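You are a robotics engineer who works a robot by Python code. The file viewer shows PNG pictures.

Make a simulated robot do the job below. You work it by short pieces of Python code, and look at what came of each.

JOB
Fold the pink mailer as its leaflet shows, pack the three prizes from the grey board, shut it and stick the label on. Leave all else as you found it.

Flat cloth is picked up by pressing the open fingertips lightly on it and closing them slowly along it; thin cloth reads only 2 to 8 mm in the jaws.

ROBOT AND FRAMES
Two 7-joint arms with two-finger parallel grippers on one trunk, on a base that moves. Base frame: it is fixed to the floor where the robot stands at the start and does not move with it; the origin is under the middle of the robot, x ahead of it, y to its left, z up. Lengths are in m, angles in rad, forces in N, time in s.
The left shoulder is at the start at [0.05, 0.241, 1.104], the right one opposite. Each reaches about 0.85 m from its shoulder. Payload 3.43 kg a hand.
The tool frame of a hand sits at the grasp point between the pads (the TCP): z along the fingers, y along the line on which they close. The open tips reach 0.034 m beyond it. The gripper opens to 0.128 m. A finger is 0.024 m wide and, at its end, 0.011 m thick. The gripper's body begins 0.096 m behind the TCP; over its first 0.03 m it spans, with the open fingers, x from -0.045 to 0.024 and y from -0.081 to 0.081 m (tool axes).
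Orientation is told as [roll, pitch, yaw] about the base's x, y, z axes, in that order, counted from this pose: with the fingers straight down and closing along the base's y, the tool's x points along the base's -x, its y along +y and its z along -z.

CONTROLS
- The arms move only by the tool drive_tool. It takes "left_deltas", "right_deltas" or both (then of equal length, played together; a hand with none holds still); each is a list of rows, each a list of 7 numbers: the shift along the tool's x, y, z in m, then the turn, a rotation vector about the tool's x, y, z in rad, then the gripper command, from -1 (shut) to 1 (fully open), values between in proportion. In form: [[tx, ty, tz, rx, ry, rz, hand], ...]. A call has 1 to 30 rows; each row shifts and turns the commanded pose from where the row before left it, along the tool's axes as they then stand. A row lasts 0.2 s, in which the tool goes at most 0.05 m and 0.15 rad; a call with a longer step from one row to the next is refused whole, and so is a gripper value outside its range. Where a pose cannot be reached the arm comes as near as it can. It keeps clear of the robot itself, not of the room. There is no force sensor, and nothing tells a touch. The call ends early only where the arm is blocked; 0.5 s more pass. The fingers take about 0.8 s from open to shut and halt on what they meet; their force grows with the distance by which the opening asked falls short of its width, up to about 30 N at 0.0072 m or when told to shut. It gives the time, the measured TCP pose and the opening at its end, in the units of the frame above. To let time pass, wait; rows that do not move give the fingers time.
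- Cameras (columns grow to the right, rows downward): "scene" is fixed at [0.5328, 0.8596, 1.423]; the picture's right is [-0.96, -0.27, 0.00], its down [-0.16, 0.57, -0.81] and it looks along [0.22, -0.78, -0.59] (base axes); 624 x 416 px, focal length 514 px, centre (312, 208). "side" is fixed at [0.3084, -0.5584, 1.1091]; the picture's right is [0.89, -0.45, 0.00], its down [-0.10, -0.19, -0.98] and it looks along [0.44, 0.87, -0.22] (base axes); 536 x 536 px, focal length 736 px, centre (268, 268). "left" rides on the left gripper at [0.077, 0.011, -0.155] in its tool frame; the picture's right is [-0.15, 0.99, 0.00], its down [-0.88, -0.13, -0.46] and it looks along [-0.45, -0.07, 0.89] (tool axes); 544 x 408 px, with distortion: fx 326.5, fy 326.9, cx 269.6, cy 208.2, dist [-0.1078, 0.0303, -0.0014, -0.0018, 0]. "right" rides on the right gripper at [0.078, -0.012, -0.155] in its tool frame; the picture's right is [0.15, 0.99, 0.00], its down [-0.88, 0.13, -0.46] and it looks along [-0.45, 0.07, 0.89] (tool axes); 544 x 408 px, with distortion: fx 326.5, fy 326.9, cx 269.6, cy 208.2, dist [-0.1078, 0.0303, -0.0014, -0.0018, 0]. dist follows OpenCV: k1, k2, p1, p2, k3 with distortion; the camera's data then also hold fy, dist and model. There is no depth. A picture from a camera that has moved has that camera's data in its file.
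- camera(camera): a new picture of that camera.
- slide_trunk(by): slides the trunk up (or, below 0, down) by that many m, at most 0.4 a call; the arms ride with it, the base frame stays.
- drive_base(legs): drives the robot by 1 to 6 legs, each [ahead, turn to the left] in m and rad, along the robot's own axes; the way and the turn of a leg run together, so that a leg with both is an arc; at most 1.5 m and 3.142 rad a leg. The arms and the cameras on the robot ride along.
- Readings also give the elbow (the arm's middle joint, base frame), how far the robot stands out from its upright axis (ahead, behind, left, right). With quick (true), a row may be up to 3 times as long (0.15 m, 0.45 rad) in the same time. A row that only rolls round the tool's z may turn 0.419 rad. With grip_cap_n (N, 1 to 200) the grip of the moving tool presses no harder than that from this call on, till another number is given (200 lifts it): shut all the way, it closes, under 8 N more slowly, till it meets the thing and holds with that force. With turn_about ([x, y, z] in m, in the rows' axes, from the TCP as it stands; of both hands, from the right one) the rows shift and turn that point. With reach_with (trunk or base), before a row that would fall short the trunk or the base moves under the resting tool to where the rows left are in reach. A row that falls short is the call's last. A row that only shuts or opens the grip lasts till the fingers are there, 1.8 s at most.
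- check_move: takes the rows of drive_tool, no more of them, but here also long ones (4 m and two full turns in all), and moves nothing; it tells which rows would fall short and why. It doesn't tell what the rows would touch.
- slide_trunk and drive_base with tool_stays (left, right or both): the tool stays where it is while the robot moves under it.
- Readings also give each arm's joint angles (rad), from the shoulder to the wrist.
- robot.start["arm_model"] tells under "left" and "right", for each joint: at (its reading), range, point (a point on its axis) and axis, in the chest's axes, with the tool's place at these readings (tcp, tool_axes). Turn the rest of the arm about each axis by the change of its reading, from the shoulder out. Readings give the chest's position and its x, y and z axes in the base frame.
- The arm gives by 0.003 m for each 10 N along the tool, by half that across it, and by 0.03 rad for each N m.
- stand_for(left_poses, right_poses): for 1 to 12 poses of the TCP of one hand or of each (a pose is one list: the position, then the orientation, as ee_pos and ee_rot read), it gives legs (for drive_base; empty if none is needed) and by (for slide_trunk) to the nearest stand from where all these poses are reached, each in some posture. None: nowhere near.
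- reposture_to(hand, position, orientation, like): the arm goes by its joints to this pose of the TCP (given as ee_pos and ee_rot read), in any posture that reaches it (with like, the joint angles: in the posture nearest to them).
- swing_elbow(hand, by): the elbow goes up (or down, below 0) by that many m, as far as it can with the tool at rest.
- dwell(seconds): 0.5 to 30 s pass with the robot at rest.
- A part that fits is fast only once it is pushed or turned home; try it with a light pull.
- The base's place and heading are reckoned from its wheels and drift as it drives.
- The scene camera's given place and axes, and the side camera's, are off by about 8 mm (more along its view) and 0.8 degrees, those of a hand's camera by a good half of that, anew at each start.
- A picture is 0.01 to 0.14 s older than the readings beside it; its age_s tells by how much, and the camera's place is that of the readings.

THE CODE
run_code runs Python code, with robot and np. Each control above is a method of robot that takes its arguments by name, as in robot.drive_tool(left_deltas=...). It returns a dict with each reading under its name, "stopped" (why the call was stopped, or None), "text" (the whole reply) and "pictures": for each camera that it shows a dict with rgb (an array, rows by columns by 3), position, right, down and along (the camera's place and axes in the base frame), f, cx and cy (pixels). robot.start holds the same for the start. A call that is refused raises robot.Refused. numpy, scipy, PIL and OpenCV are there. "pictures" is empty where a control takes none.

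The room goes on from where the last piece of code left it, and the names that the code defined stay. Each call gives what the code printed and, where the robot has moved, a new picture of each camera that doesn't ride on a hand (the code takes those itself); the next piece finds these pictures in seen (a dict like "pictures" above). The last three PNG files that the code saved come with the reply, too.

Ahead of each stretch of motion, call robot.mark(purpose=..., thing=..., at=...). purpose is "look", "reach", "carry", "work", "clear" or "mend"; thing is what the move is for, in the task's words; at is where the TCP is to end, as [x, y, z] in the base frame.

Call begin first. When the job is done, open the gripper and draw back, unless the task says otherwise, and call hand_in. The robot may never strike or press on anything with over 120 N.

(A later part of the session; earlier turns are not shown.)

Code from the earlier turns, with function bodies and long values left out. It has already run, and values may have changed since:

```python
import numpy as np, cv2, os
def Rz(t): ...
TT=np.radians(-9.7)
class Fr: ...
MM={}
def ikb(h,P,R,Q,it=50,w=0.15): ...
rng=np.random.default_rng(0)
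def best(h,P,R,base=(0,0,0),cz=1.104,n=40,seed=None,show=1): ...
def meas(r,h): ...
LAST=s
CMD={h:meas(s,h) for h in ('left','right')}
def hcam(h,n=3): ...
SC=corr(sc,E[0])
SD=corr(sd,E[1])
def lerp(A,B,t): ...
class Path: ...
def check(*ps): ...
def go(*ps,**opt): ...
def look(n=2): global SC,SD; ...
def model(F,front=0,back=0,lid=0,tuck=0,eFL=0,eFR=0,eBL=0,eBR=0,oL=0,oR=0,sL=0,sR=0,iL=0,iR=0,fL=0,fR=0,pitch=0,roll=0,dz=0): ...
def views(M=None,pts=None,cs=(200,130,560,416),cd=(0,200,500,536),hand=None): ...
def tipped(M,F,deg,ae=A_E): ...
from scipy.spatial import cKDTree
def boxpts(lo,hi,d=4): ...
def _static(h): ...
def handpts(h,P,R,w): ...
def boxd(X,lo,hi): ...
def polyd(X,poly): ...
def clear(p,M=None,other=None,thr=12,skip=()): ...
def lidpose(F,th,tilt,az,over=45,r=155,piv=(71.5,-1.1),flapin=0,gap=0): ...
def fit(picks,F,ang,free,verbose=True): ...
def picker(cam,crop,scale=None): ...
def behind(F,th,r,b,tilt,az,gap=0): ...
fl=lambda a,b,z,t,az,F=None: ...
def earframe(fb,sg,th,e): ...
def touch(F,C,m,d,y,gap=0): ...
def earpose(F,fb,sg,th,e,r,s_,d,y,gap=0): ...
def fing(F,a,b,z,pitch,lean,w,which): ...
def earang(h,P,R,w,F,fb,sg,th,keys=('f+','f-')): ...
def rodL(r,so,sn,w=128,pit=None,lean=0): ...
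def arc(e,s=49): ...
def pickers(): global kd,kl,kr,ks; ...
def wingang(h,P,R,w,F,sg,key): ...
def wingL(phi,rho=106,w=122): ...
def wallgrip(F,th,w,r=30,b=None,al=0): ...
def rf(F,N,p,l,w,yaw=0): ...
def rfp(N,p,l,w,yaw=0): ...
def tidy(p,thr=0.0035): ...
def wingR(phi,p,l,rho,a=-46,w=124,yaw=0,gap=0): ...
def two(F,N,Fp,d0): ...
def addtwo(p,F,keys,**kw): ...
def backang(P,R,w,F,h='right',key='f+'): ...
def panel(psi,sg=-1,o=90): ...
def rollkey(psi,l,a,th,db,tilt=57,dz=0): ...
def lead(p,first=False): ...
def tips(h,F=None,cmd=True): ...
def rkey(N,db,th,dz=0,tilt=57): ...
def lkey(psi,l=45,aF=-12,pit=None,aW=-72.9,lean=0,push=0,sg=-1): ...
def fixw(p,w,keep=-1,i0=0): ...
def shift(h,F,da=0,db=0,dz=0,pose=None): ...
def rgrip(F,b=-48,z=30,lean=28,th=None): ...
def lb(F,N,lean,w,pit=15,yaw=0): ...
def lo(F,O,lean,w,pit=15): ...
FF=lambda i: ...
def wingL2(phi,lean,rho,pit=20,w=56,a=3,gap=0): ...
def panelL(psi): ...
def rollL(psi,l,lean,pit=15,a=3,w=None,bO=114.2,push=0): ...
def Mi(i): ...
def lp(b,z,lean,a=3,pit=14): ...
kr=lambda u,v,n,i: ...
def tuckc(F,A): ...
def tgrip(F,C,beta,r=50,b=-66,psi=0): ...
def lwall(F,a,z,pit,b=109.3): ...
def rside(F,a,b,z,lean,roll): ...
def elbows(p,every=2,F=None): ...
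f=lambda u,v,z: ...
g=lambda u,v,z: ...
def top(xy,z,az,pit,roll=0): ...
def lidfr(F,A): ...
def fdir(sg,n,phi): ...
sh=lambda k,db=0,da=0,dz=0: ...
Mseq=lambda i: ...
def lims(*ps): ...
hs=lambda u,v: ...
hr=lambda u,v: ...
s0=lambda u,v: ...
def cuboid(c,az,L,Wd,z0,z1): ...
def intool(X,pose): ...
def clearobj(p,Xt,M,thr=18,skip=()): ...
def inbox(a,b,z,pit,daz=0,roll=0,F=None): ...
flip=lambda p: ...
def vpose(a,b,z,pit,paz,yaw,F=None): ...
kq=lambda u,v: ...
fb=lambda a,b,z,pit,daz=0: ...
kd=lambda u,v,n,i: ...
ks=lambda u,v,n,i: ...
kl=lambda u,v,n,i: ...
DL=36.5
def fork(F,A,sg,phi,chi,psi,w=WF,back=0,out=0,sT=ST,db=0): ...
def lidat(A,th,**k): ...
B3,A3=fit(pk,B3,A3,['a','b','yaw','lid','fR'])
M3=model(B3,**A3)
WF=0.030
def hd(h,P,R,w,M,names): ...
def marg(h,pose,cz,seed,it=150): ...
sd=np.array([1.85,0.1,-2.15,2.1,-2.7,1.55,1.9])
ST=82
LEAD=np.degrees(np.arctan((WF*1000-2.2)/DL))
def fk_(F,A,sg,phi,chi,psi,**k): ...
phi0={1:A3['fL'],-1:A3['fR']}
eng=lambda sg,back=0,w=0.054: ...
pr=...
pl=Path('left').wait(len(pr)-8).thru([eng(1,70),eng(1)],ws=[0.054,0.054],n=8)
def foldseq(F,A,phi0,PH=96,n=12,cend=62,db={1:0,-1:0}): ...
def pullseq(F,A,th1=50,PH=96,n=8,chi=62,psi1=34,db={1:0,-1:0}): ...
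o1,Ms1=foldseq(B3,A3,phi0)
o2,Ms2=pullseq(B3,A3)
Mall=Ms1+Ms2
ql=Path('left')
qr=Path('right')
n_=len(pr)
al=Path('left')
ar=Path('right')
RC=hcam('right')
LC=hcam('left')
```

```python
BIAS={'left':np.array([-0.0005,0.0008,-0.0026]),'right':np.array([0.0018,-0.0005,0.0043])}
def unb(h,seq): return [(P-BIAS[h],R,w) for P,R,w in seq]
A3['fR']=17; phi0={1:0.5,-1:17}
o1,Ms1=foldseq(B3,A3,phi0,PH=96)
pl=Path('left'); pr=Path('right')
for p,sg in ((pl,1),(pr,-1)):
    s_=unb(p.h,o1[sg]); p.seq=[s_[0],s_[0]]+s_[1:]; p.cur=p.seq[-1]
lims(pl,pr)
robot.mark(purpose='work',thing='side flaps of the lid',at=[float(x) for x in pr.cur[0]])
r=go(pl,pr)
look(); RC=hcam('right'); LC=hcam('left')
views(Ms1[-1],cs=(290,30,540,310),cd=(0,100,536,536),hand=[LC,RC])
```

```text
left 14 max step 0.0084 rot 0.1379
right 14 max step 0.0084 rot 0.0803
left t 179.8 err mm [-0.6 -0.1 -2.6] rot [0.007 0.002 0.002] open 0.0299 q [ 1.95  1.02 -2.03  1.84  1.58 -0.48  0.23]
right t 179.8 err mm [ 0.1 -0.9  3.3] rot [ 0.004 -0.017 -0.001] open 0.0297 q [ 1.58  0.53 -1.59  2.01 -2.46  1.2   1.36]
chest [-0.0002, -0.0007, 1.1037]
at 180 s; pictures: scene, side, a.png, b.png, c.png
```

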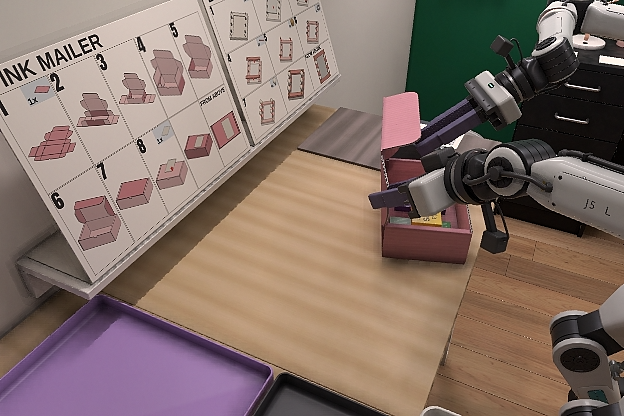

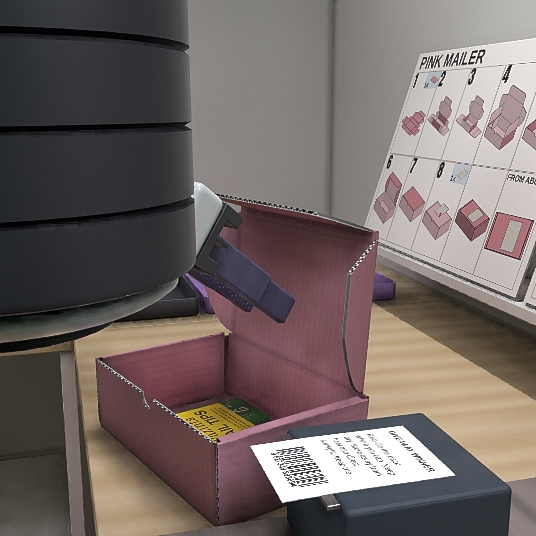

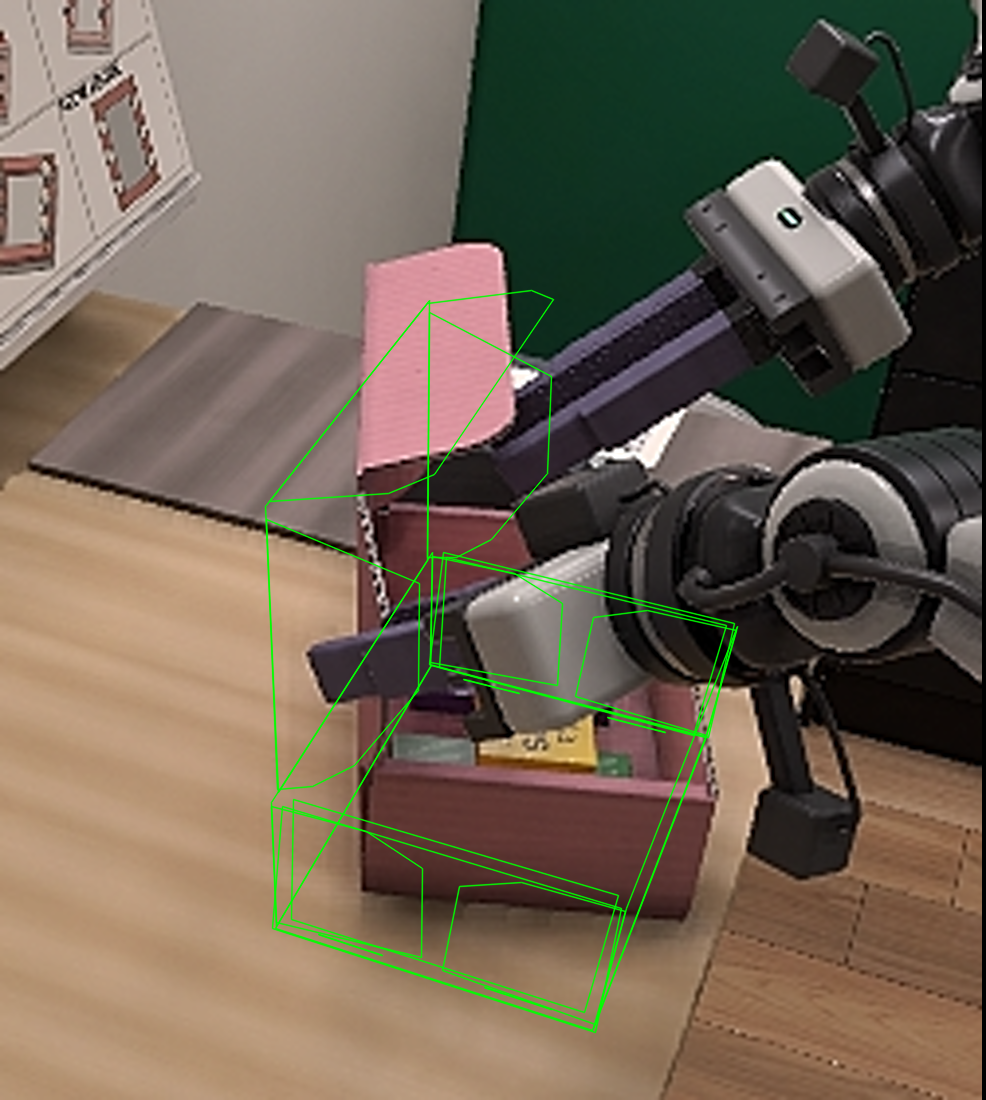

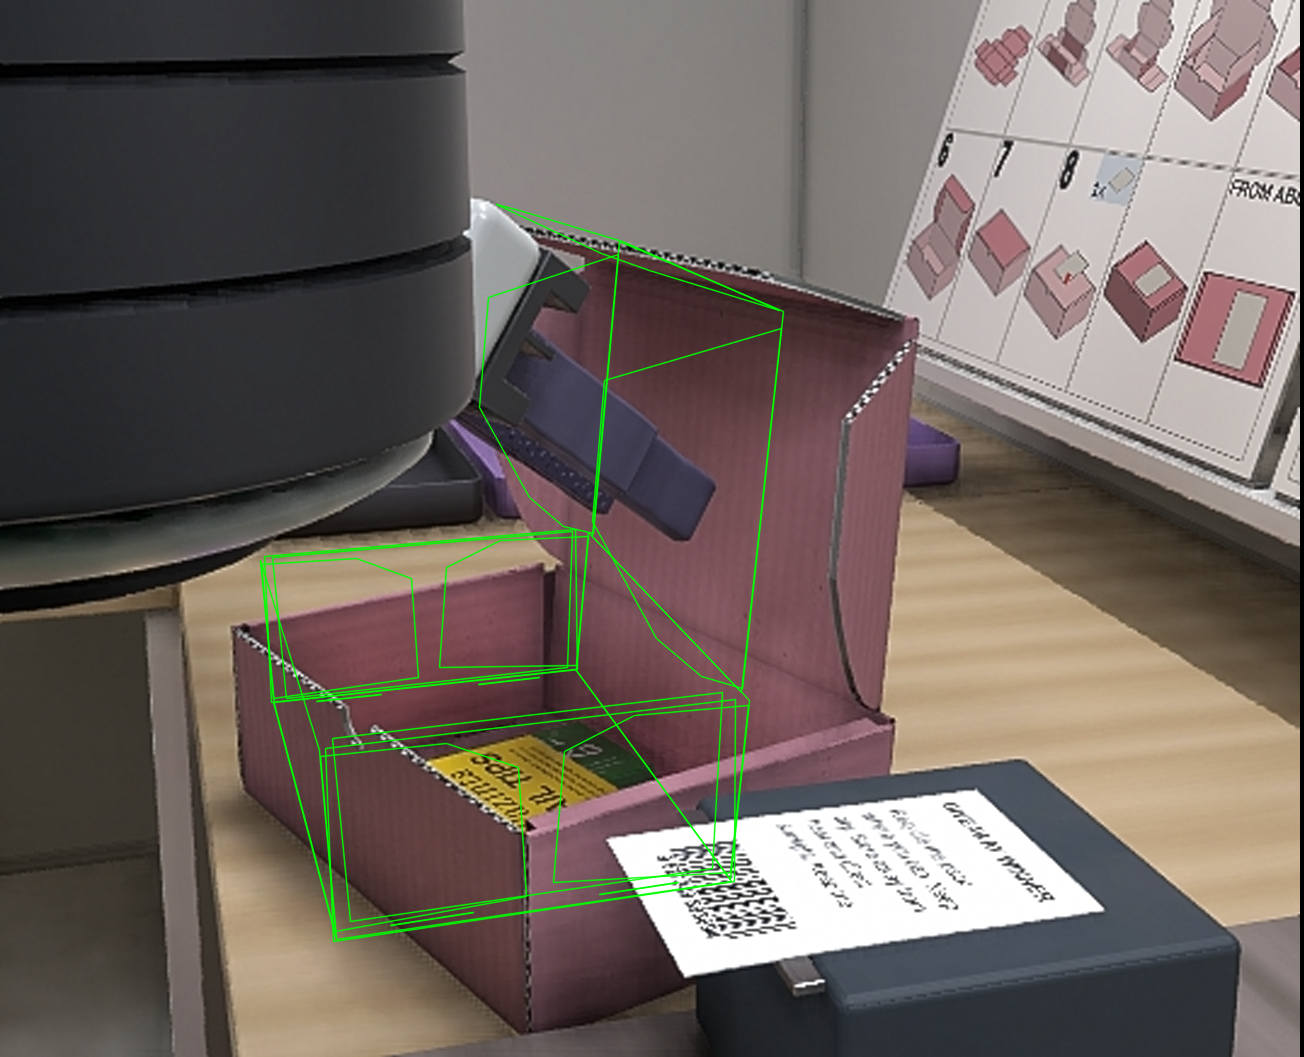

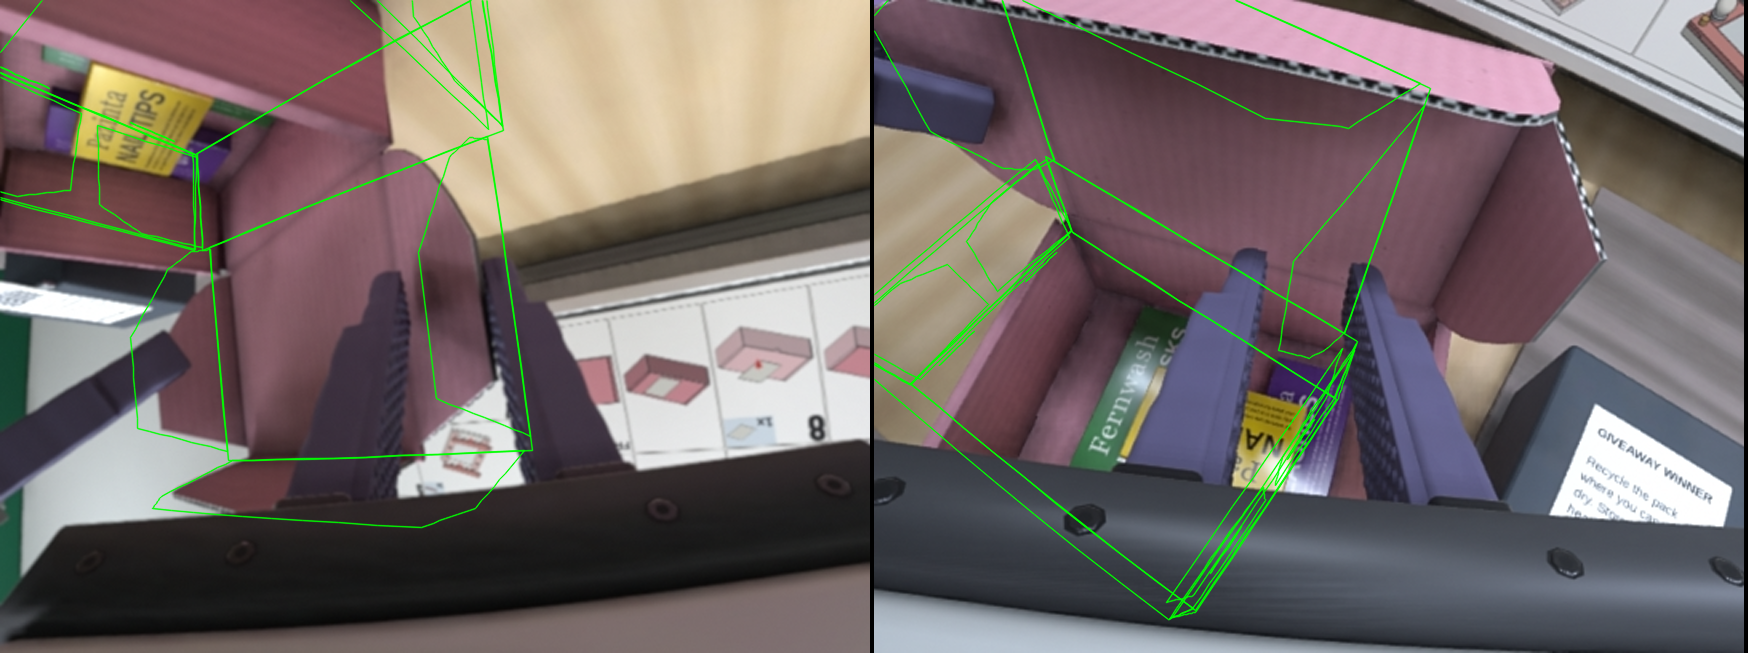

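```python
kd=picker(SD,(0,100,536,536)); ks=picker(SC,(290,30,540,310))
kl=lambda u,v,n,i:(LC,u/1.6,v/1.6,n,i); kr=lambda u,v,n,i:(RC,(u-874)/1.6,v/1.6,n,i)
pk=[kd(529,1029,'oR',0),kd(531,838,'oR',3),kd(886,732,'oR',2),kd(916,319,'lid',3),kd(848,421,'fR',4),kd(240,629,'front',2),kd(524,828,'front',3),
    ks(364,885,'oL',1),ks(688,914,'oL',0),ks(364,777,'oL',2),ks(711,801,'oL',3),ks(359,470,'lid',2),ks(366,266,'lid',3),ks(386,614,'fL',4),
    kl(494,383,'fL',4),kl(161,427,'fR',4),kr(1603,260,'fR',4),kr(1553,65,'lid',3),kl(385,152,'fL',0)]
B4,A4=fit(pk,Fr(B3.p(5,-50,0),B3.th+np.radians(17)),{**A3,'fR':48,'fL':20},['a','b','yaw','lid','fR','fL','front'])
M4=model(B4,**A4); print(B4.c,np.degrees(B4.th),'T',B4.c@Rz(TT),np.degrees(B4.th-TT))
print({n:np.round(M4[n][:4]@Rz(TT),4).tolist() for n in ('oR','oL')}); print('fR',np.round(M4['fR']@Rz(TT),4))
print(tips('left',B4,False),tips('right',B4,False))
for h in ('left','right'): print(h,hd(h,*meas(LAST,h),0.03,M4,['fL','fR','lid','tuck']))
views(M4,cs=(290,30,540,310),cd=(0,100,536,536),hand=[LC,RC])
```

```text
{'a': 5.0, 'b': -11.9, 'yaw': 0.9, 'lid': 0.4, 'fR': 62.3, 'fL': 14.1, 'front': 88.8} res px [3.3 5.3 5.6 1.3 0.2 1.2 0.1 1.6 1.3 3.4 1.6 1.7 1.2 1.3 2.7 1.5 0.9 0.8 1.6]
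[0.5514 0.0292 0.8022] 8.51205953619199 T [0.5386 0.1217 0.8022] 18.21205953619199
{'oR': [[0.5049, -0.0078, 0.8011], [0.6426, 0.0375, 0.8011], [0.6423, 0.0384, 0.8711], [0.5046, -0.0069, 0.8711]], 'oL': [[0.4345, 0.2059, 0.8011], [0.5723, 0.2512, 0.8011], [0.5723, 0.2512, 0.8711], [0.4345, 0.2059, 0.8711]]}
fR [[0.6449 0.0488 0.8713]
 [0.6345 0.0378 0.8765]
 [0.6233 0.0253 0.8919]
 [0.6082 0.0071 0.9358]
 [0.6124 0.0085 0.9856]
 [0.6561 0.0525 1.0027]
 [0.6449 0.0488 0.8713]]
(array([ 65.7, 117.9, 143.3]), array([ 94.3, 145.8, 141.6])) (array([ 19.5, -20.7, 143. ]), array([ 26.4, -60.1, 141.2]))
left {'fL': 0, 'fR': 213, 'lid': 17, 'tuck': 51}
right {'fL': 132, 'fR': 58, 'lid': 50, 'tuck': 57}
at 180 s; pictures: a.png, b.png, c.png
```

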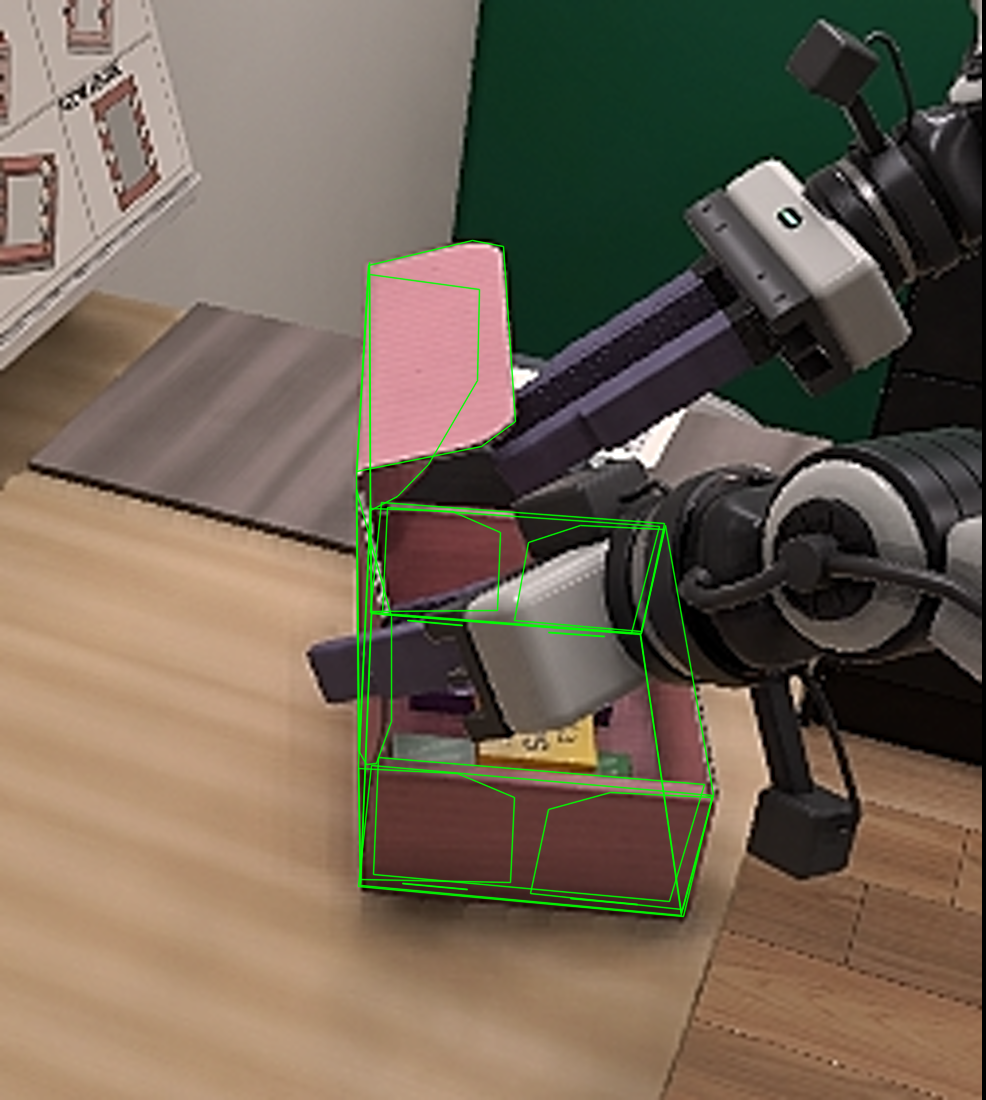

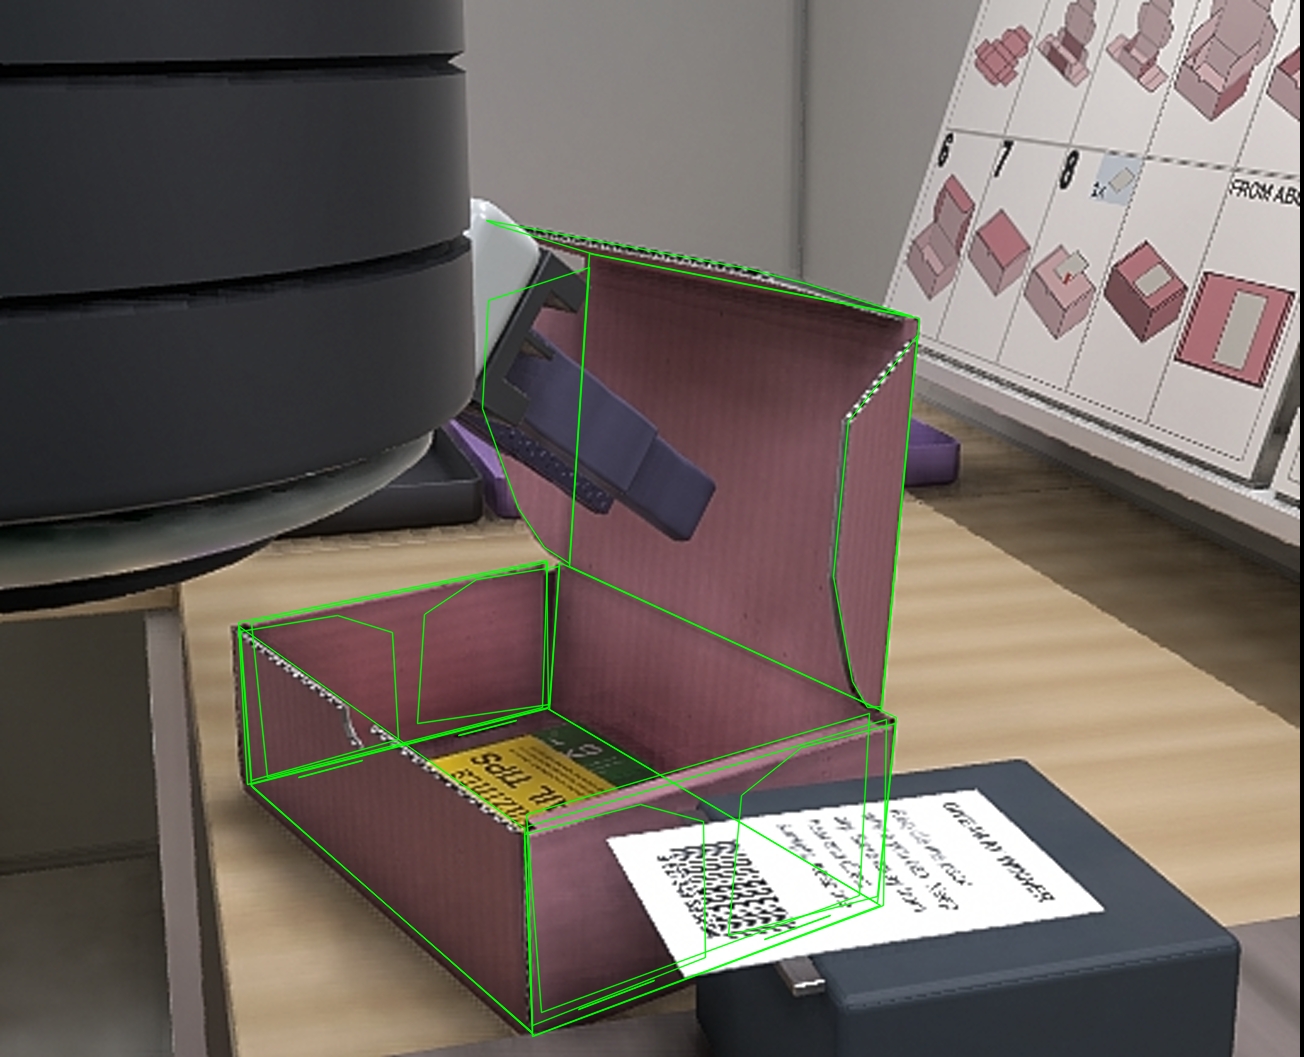

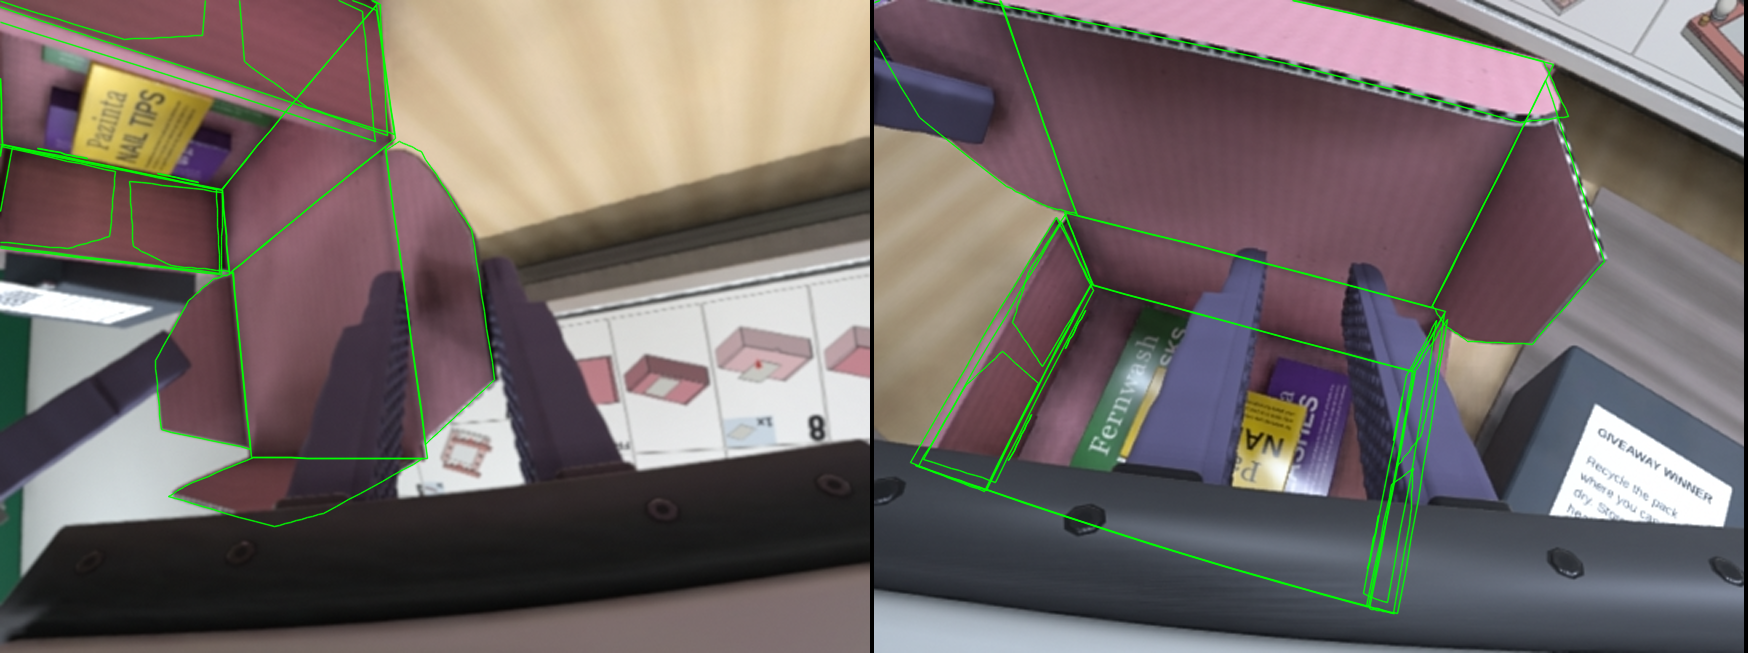

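```python
def pinch(F,A,sg,phi,psi,w=0.0022,back=0,sT=None):
    return fork(F,A,sg,phi,phi,psi,w=w,out=(w*1000-2.2)/2,back=back,sT=sT or ST)
def U(h,p): return (p[0]-BIAS[h],p[1])
PSR=56; PSL=48; fR0=A4['fR']; fL0=A4['fL']
cr=CMD['right']
pr=Path('right').thru([(cr[0]-0.030*cr[1][:,2]+B4.R@np.array([0,-0.02,-0.008]),cr[1]),U('right',pinch(B4,A4,-1,fR0,PSR,0.044,back=78)),U('right',pinch(B4,A4,-1,fR0,PSR,0.044))],ws=[0.036,0.044,0.044],step=0.026,rot=0.1); tidy(pr)
pl=Path('left').to(U('left',fork(B4,A4,1,fL0,fL0+31,PSL,w=0.030,out=2.5,sT=ST)),n=len(pr))
lims(pl,pr); clear(pr,M4,pl,thr=20); clear(pl,M4,pr,thr=15)
print([hd('left',*s,M4,['fL'])['fL'] for s in unb('left',[(P+2*BIAS['left'],R,w) for P,R,w in pl.seq])])
# the fold and pull that follow
L=[];Rr=[];Mm=[]
ws=np.linspace(0.030,0.0022,9)[1:]
for i,w in enumerate(ws):
    ph=fL0+(70-fL0)*(i+1)/8; ld=np.degrees(np.arctan((w*1000-2.2)/DL))
    L.append((*fork(B4,A4,1,ph,ph+ld,PSL,w=w,sT=ST),w)); Rr.append((*pinch(B4,A4,-1,fR0,PSR),0.0022)); Mm.append(model(B4,**{**A4,'fL':ph}))
for t in (0.25,0.5,0.75,1):
    ph=70+23*t; p2_=fR0+(80-fR0)*t
    L.append((*pinch(B4,A4,1,ph,PSL),0.0022)); Rr.append((*pinch(B4,A4,-1,p2_,PSR),0.0022)); Mm.append(model(B4,**{**A4,'fL':ph,'fR':p2_}))
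for ph,chi,w in [(85,77,0.012),(91,73,0.02),(97,70,0.026)]:
    L.append(L[-1]); Rr.append((*fork(B4,A4,-1,ph,chi,PSR,w=w,sT=ST),w)); Mm.append(model(B4,**{**A4,'fL':93,'fR':ph}))
t0=180-A4['back']-A4['lid']
for t in np.linspace(0,1,7)[1:]:
    Ai=lidat(A4,t0+(48-t0)*t,fL=93,fR=97); Mm.append(model(B4,**Ai))
    L.append((*pinch(B4,Ai,1,93,PSL),0.0022)); Rr.append((*fork(B4,Ai,-1,97,70-8*t,PSR-20*t,w=0.026,sT=ST),0.026))
ql=Path('left'); ql.seq=L; ql.cur=L[-1]; qr=Path('right'); qr.seq=Rr; qr.cur=Rr[-1]
print('fold+pull'); clear(qr,lambda i:Mm[i],ql,thr=20,skip=('fR','lid')); clear(ql,lambda i:Mm[i],qr,thr=20,skip=('fL','lid'))
def gaps(a_,b_): return [int(1000*cKDTree(np.vstack(list(handpts('left',*a).values()))).query(np.vstack(list(handpts('right',*b).values())))[0].min()) for a,b in zip(a_,b_)]
print('gap',gaps(L,Rr))
al=Path('left'); al.seq=pl.seq+L; al.cur=L[-1]; ar=Path('right'); ar.seq=pr.seq+Rr; ar.cur=Rr[-1]; print(len(al)); check(al,ar)
print('wrists',np.round(L[-1][0]-0.236*L[-1][1][:,2],3),np.round(Rr[-1][0]-0.236*Rr[-1][1][:,2],3))
```

```text
left 7 max step 0.0008 rot 0.0216
right 7 max step 0.0259 rot 0.0871
   right ('f+', 'fR') [(2, 17), (3, 18), (4, 19), (5, 20), (6, 20)]
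   left ('f+', 'fL') [(0, 0), (1, 1), (2, 1), (3, 1), (4, 1), (5, 2), (6, 2)]
   left ('f-', 'fL') [(0, 5), (1, 5), (2, 5), (3, 4), (4, 4), (5, 3), (6, 3)]
   left ('f-', 'lid') [(2, 15), (3, 14), (4, 14), (5, 13), (6, 13)]
[1, 1, 1, 2, 2, 2, 2]
fold+pull
   right ('f+', 'iR') [(20, 20)]
   right ('f-', 'tuck') [(20, 20)]
   left ('f+', 'front') [(20, 19)]
   left ('f+', 'oL') [(20, 18)]
   left ('f+', 'iL') [(20, 17)]
   left ('f-', 'front') [(20, 20)]
   left ('f-', 'iL') [(20, 19)]
gap [204, 197, 190, 183, 176, 169, 162, 155, 131, 107, 83, 58, 57, 59, 60, 61, 62, 63, 63, 63, 63]
28
left 28 rows; model: worst margin 0.04 err 0.0000 end q [ 1.3   0.43 -2.04  2.08 -0.37 -1.97  2.  ]
right 28 rows; model: worst margin 0.00 err 0.0056 end q [ 0.02 -0.27 -0.1   2.18 -2.86  1.02 -0.83]
right hand would fall short: row 26, 27, 28 (row 26: joint 5 at its end (1 is at the shoulder); short by 0.004 m and 0.017 rad; another posture of the arm reaches the last pose; with reach_with the robot looks for a place from which the rows are in reach)
wrists [0.277 0.079 0.903] [ 0.328 -0.174  0.968]
at 180 s; pictures: scene, side
```

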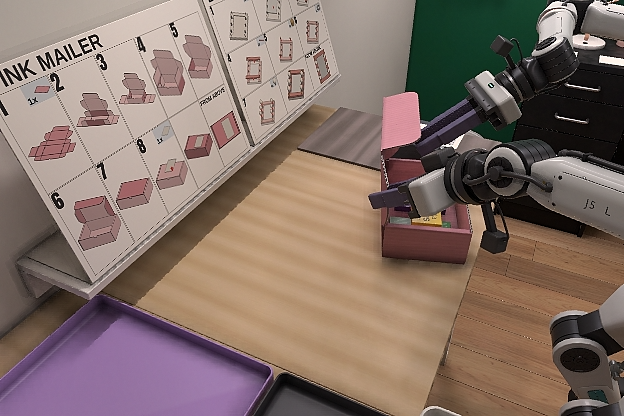

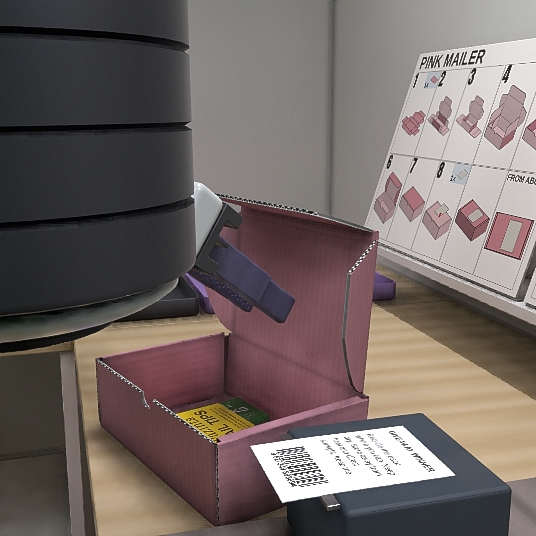

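```python
sdl=np.array([1.1,0.8,-1.6,2.1,-0.2,-1.4,1.5])
def TF(u,v,yaw): return Fr(Rz(TT)@np.array([u,v,0.8022]),TT+np.radians(yaw))
for cz in (1.10,1.02):
  for u,v,yaw in [(0.5386,0.1217,18.2),(0.535,0.145,9),(0.53,0.165,2),(0.55,0.15,2)]:
    G=TF(u,v,yaw)
    for th in (50,56):
        Ai=lidat(A4,th,fL=93,fR=97)
        ql_,ml=marg('left',pinch(G,Ai,1,93,46),cz,sdl); qr_,mr=marg('right',fork(G,Ai,-1,97,62,33,w=0.026,sT=ST),cz,sd)
        print(cz,(u,v,yaw),th,'L %.2f'%ml,np.round(ql_,2) if ql_ is not None else None,'R %.2f'%mr,np.round(qr_,2) if qr_ is not None else None)
```

```text
1.1 (0.5386, 0.1217, 18.2) 50 L 0.38 [ 0.36  0.38 -1.01  2.13 -0.89 -1.42  1.21] R -1.00 None
1.1 (0.5386, 0.1217, 18.2) 56 L 0.33 [ 0.5   0.4  -1.04  2.18 -0.68 -1.57  1.16] R 0.01 [ 1.09  0.81 -1.31  2.19 -2.86  1.02  0.83]
1.1 (0.535, 0.145, 9) 50 L 0.31 [ 0.42  0.64 -1.    2.2  -0.69 -1.23  1.33] R -1.00 None
1.1 (0.535, 0.145, 9) 56 L 0.27 [ 0.88  0.76 -1.39  2.25 -0.39 -1.46  1.52] R 0.00 [ 1.91  0.46 -2.19  2.21 -2.86  1.2   1.73]
1.1 (0.53, 0.165, 2) 50 L 0.30 [ 0.77  0.93 -1.36  2.21 -0.59 -1.16  1.66] R 0.04 [ 1.9   0.16 -2.27  2.18 -2.82  1.51  1.98]
1.1 (0.53, 0.165, 2) 56 L 0.26 [ 1.04  0.95 -1.53  2.25 -0.34 -1.22  1.65] R 0.15 [ 1.92  0.26 -2.16  2.17 -2.71  1.4   1.85]
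1.1 (0.55, 0.15, 2) 50 L 0.37 [ 0.77  0.84 -1.32  2.14 -0.57 -1.15  1.61] R 0.00 [ 1.93  0.21 -2.32  2.16 -2.86  1.43  1.98]
1.1 (0.55, 0.15, 2) 56 L 0.33 [ 1.07  0.87 -1.53  2.19 -0.31 -1.23  1.64] R 0.11 [ 1.91  0.34 -2.17  2.16 -2.75  1.34  1.8 ]
1.02 (0.5386, 0.1217, 18.2) 50 L 0.25 [ 0.51  0.33 -0.96  2.27 -0.74 -1.58  1.  ] R 0.02 [ 1.43  0.85 -1.52  2.27 -2.84  1.04  1.01]
1.02 (0.5386, 0.1217, 18.2) 56 L 0.23 [ 0.56  0.26 -0.88  2.28 -0.6  -1.67  0.88] R 0.27 [ 1.57  0.83 -1.55  2.22 -2.6   1.03  0.96]
1.02 (0.535, 0.145, 9) 50 L 0.17 [ 1.05  0.78 -1.42  2.34 -0.35 -1.55  1.51] R 0.05 [ 1.97  0.52 -2.07  2.29 -2.81  1.28  1.62]
1.02 (0.535, 0.145, 9) 56 L 0.16 [ 1.51  0.77 -1.75  2.35 -0.01 -1.6   1.73] R 0.26 [ 2.02  0.55 -2.    2.24 -2.6   1.18  1.52]
1.02 (0.53, 0.165, 2) 50 L 0.17 [ 1.23  0.98 -1.6   2.35 -0.3  -1.28  1.67] R 0.24 [ 2.09  0.25 -2.12  2.24 -2.63  1.44  1.85]
1.02 (0.53, 0.165, 2) 56 L 0.15 [ 1.45  0.98 -1.68  2.36 -0.05 -1.29  1.66] R 0.31 [ 2.11  0.32 -2.04  2.21 -2.48  1.33  1.73]
1.02 (0.55, 0.15, 2) 50 L 0.24 [ 1.22  0.9  -1.57  2.28 -0.28 -1.29  1.65] R 0.17 [ 2.03  0.36 -2.11  2.23 -2.69  1.4   1.76]
1.02 (0.55, 0.15, 2) 56 L 0.23 [ 1.52  0.89 -1.76  2.29 -0.03 -1.3   1.71] R 0.32 [ 2.13  0.38 -2.09  2.19 -2.51  1.26  1.7 ]
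at 180 s; pictures: none, as the robot has not moved
```

```python
STR=71; PSR=54
def plan2(F,A,th1=56,psi1=27,chi1=64,nP=5):
    L=[];Rr=[];Mm=[]; fR0=A['fR']; fL0=A['fL']
    for i,w in enumerate(np.linspace(0.030,0.0022,9)[1:]):
        ph=fL0+(70-fL0)*(i+1)/8; ld=np.degrees(np.arctan((w*1000-2.2)/DL))
        L.append((*fork(F,A,1,ph,ph+ld,PSL,w=w,sT=ST),w)); Rr.append((*pinch(F,A,-1,fR0,PSR,sT=STR),0.0022)); Mm.append(model(F,**{**A,'fL':ph}))
    for t in (0.25,0.5,0.75,1):
        ph=70+23*t; p2_=fR0+(80-fR0)*t
        L.append((*pinch(F,A,1,ph,PSL),0.0022)); Rr.append((*pinch(F,A,-1,p2_,PSR,sT=STR),0.0022)); Mm.append(model(F,**{**A,'fL':ph,'fR':p2_}))
    for ph,chi,w in [(85,77,0.012),(91,73,0.02),(97,70,0.026)]:
        L.append(L[-1]); Rr.append((*fork(F,A,-1,ph,chi,PSR,w=w,sT=STR),w)); Mm.append(model(F,**{**A,'fL':93,'fR':ph}))
    t0=180-A['back']-A['lid']
    for t in np.linspace(0,1,nP+1)[1:]:
        Ai=lidat(A,t0+(th1-t0)*t,fL=93,fR=97); Mm.append(model(F,**Ai))
        L.append((*pinch(F,Ai,1,93,PSL),0.0022)); Rr.append((*fork(F,Ai,-1,97,70+(chi1-70)*t,PSR+(psi1-PSR)*t,w=0.026,sT=STR),0.026))
    return L,Rr,Mm
pr=Path('right').thru([(cr[0]-0.030*cr[1][:,2]+B4.R@np.array([0,-0.02,-0.012]),cr[1]),U('right',pinch(B4,A4,-1,fR0,PSR,0.044,back=78,sT=STR)),U('right',pinch(B4,A4,-1,fR0,PSR,0.044,sT=STR))],ws=[0.036,0.044,0.044],step=0.026,rot=0.1); tidy(pr)
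pl=Path('left').to(U('left',fork(B4,A4,1,fL0,fL0+31,PSL,w=0.030,out=2.5,sT=ST)),n=len(pr))
clear(pr,M4,pl,thr=20)
for th1,psi1,chi1 in [(56,27,64),(56,27,70),(54,26,66),(58,28,66)]:
    L,Rr,Mm=plan2(B4,A4,th1,psi1,chi1)
    al=Path('left'); al.seq=pl.seq+L; al.cur=L[-1]; ar=Path('right'); ar.seq=pr.seq+Rr; ar.cur=Rr[-1]
    print(th1,psi1,chi1,hd('right',*Rr[-1],Mm[-1],['tuck','oR','iR','front','lid']),'gap',min(gaps(L[-6:],Rr[-6:]))); check(al,ar)
```

```text
right ('f+', 'fR') [(2, 16), (3, 17), (4, 19), (5, 20), (6, 20)]
56 27 64 {'tuck': 12, 'oR': 23, 'iR': 23, 'front': 46, 'lid': 20} gap 53
left 27 rows; model: worst margin 0.09 err 0.0000 end q [ 1.43  0.45 -2.01  2.16 -0.12 -1.92  2.01]
right 27 rows; model: worst margin 0.12 err 0.0000 end q [ 1.37  0.75 -1.57  2.14 -2.74  1.07  1.  ]
every row is in reach
56 27 70 {'tuck': 9, 'oR': 23, 'iR': 22, 'front': 48, 'lid': 21} gap 46
left 27 rows; model: worst margin 0.09 err 0.0000 end q [ 1.43  0.45 -2.01  2.16 -0.12 -1.92  2.01]
right 27 rows; model: worst margin 0.07 err 0.0000 end q [ 1.37  0.71 -1.59  2.14 -2.79  1.15  1.14]
every row is in reach
54 26 66 {'tuck': 9, 'oR': 21, 'iR': 20, 'front': 43, 'lid': 20} gap 50
left 27 rows; model: worst margin 0.07 err 0.0000 end q [ 1.4   0.44 -2.02  2.14 -0.18 -1.94  2.01]
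right 27 rows; model: worst margin 0.05 err 0.0000 end q [ 1.35  0.74 -1.58  2.15 -2.81  1.11  1.07]
every row is in reach
58 28 66 {'tuck': 13, 'oR': 25, 'iR': 25, 'front': 50, 'lid': 20} gap 51
left 27 rows; model: worst margin 0.11 err 0.0000 end q [ 1.45  0.46 -1.99  2.17 -0.06 -1.9   2.  ]
right 27 rows; model: worst margin 0.15 err 0.0000 end q [ 1.39  0.74 -1.57  2.13 -2.71  1.08  1.03]
every row is in reach
at 180 s; pictures: scene, side
```

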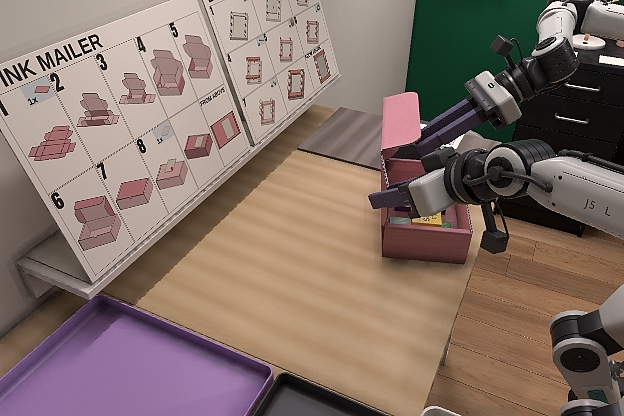

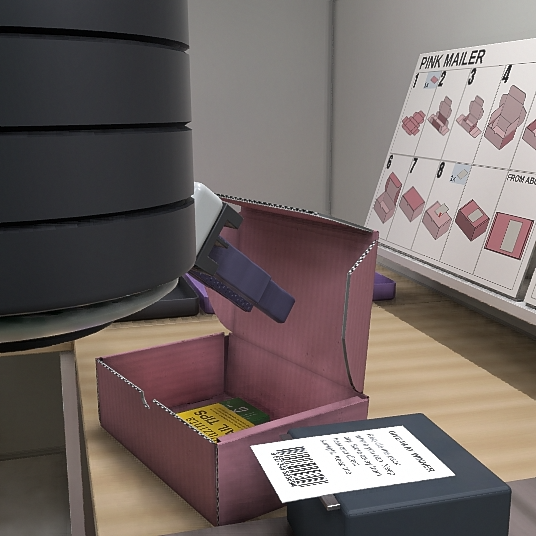

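```python
robot.mark(purpose='mend',thing='right side flap of the lid',at=[float(x) for x in pr.cur[0]])
lims(pl,pr)
r=go(pl,pr)
look(); RC=hcam('right'); LC=hcam('left')
views(M4,cs=(290,30,540,310),cd=(0,100,536,536),hand=[LC,RC])
```

```text
left 7 max step 0.0008 rot 0.0216
right 7 max step 0.0256 rot 0.0900
left t 181.6 err mm [ 1.3  0.4 -2.4] rot [ 0.007  0.    -0.002] open 0.0297 q [ 1.97  0.93 -2.    1.74  1.73 -0.66  0.16]
right t 181.6 err mm [1.7 0.7 2.7] rot [ 0.002 -0.011  0.002] open 0.0436 q [ 1.62  0.79 -1.62  1.79 -1.92  0.74  0.56]
chest [-0.0004, -0.0007, 1.1035]
at 182 s; pictures: scene, side, a.png, b.png, c.png
```

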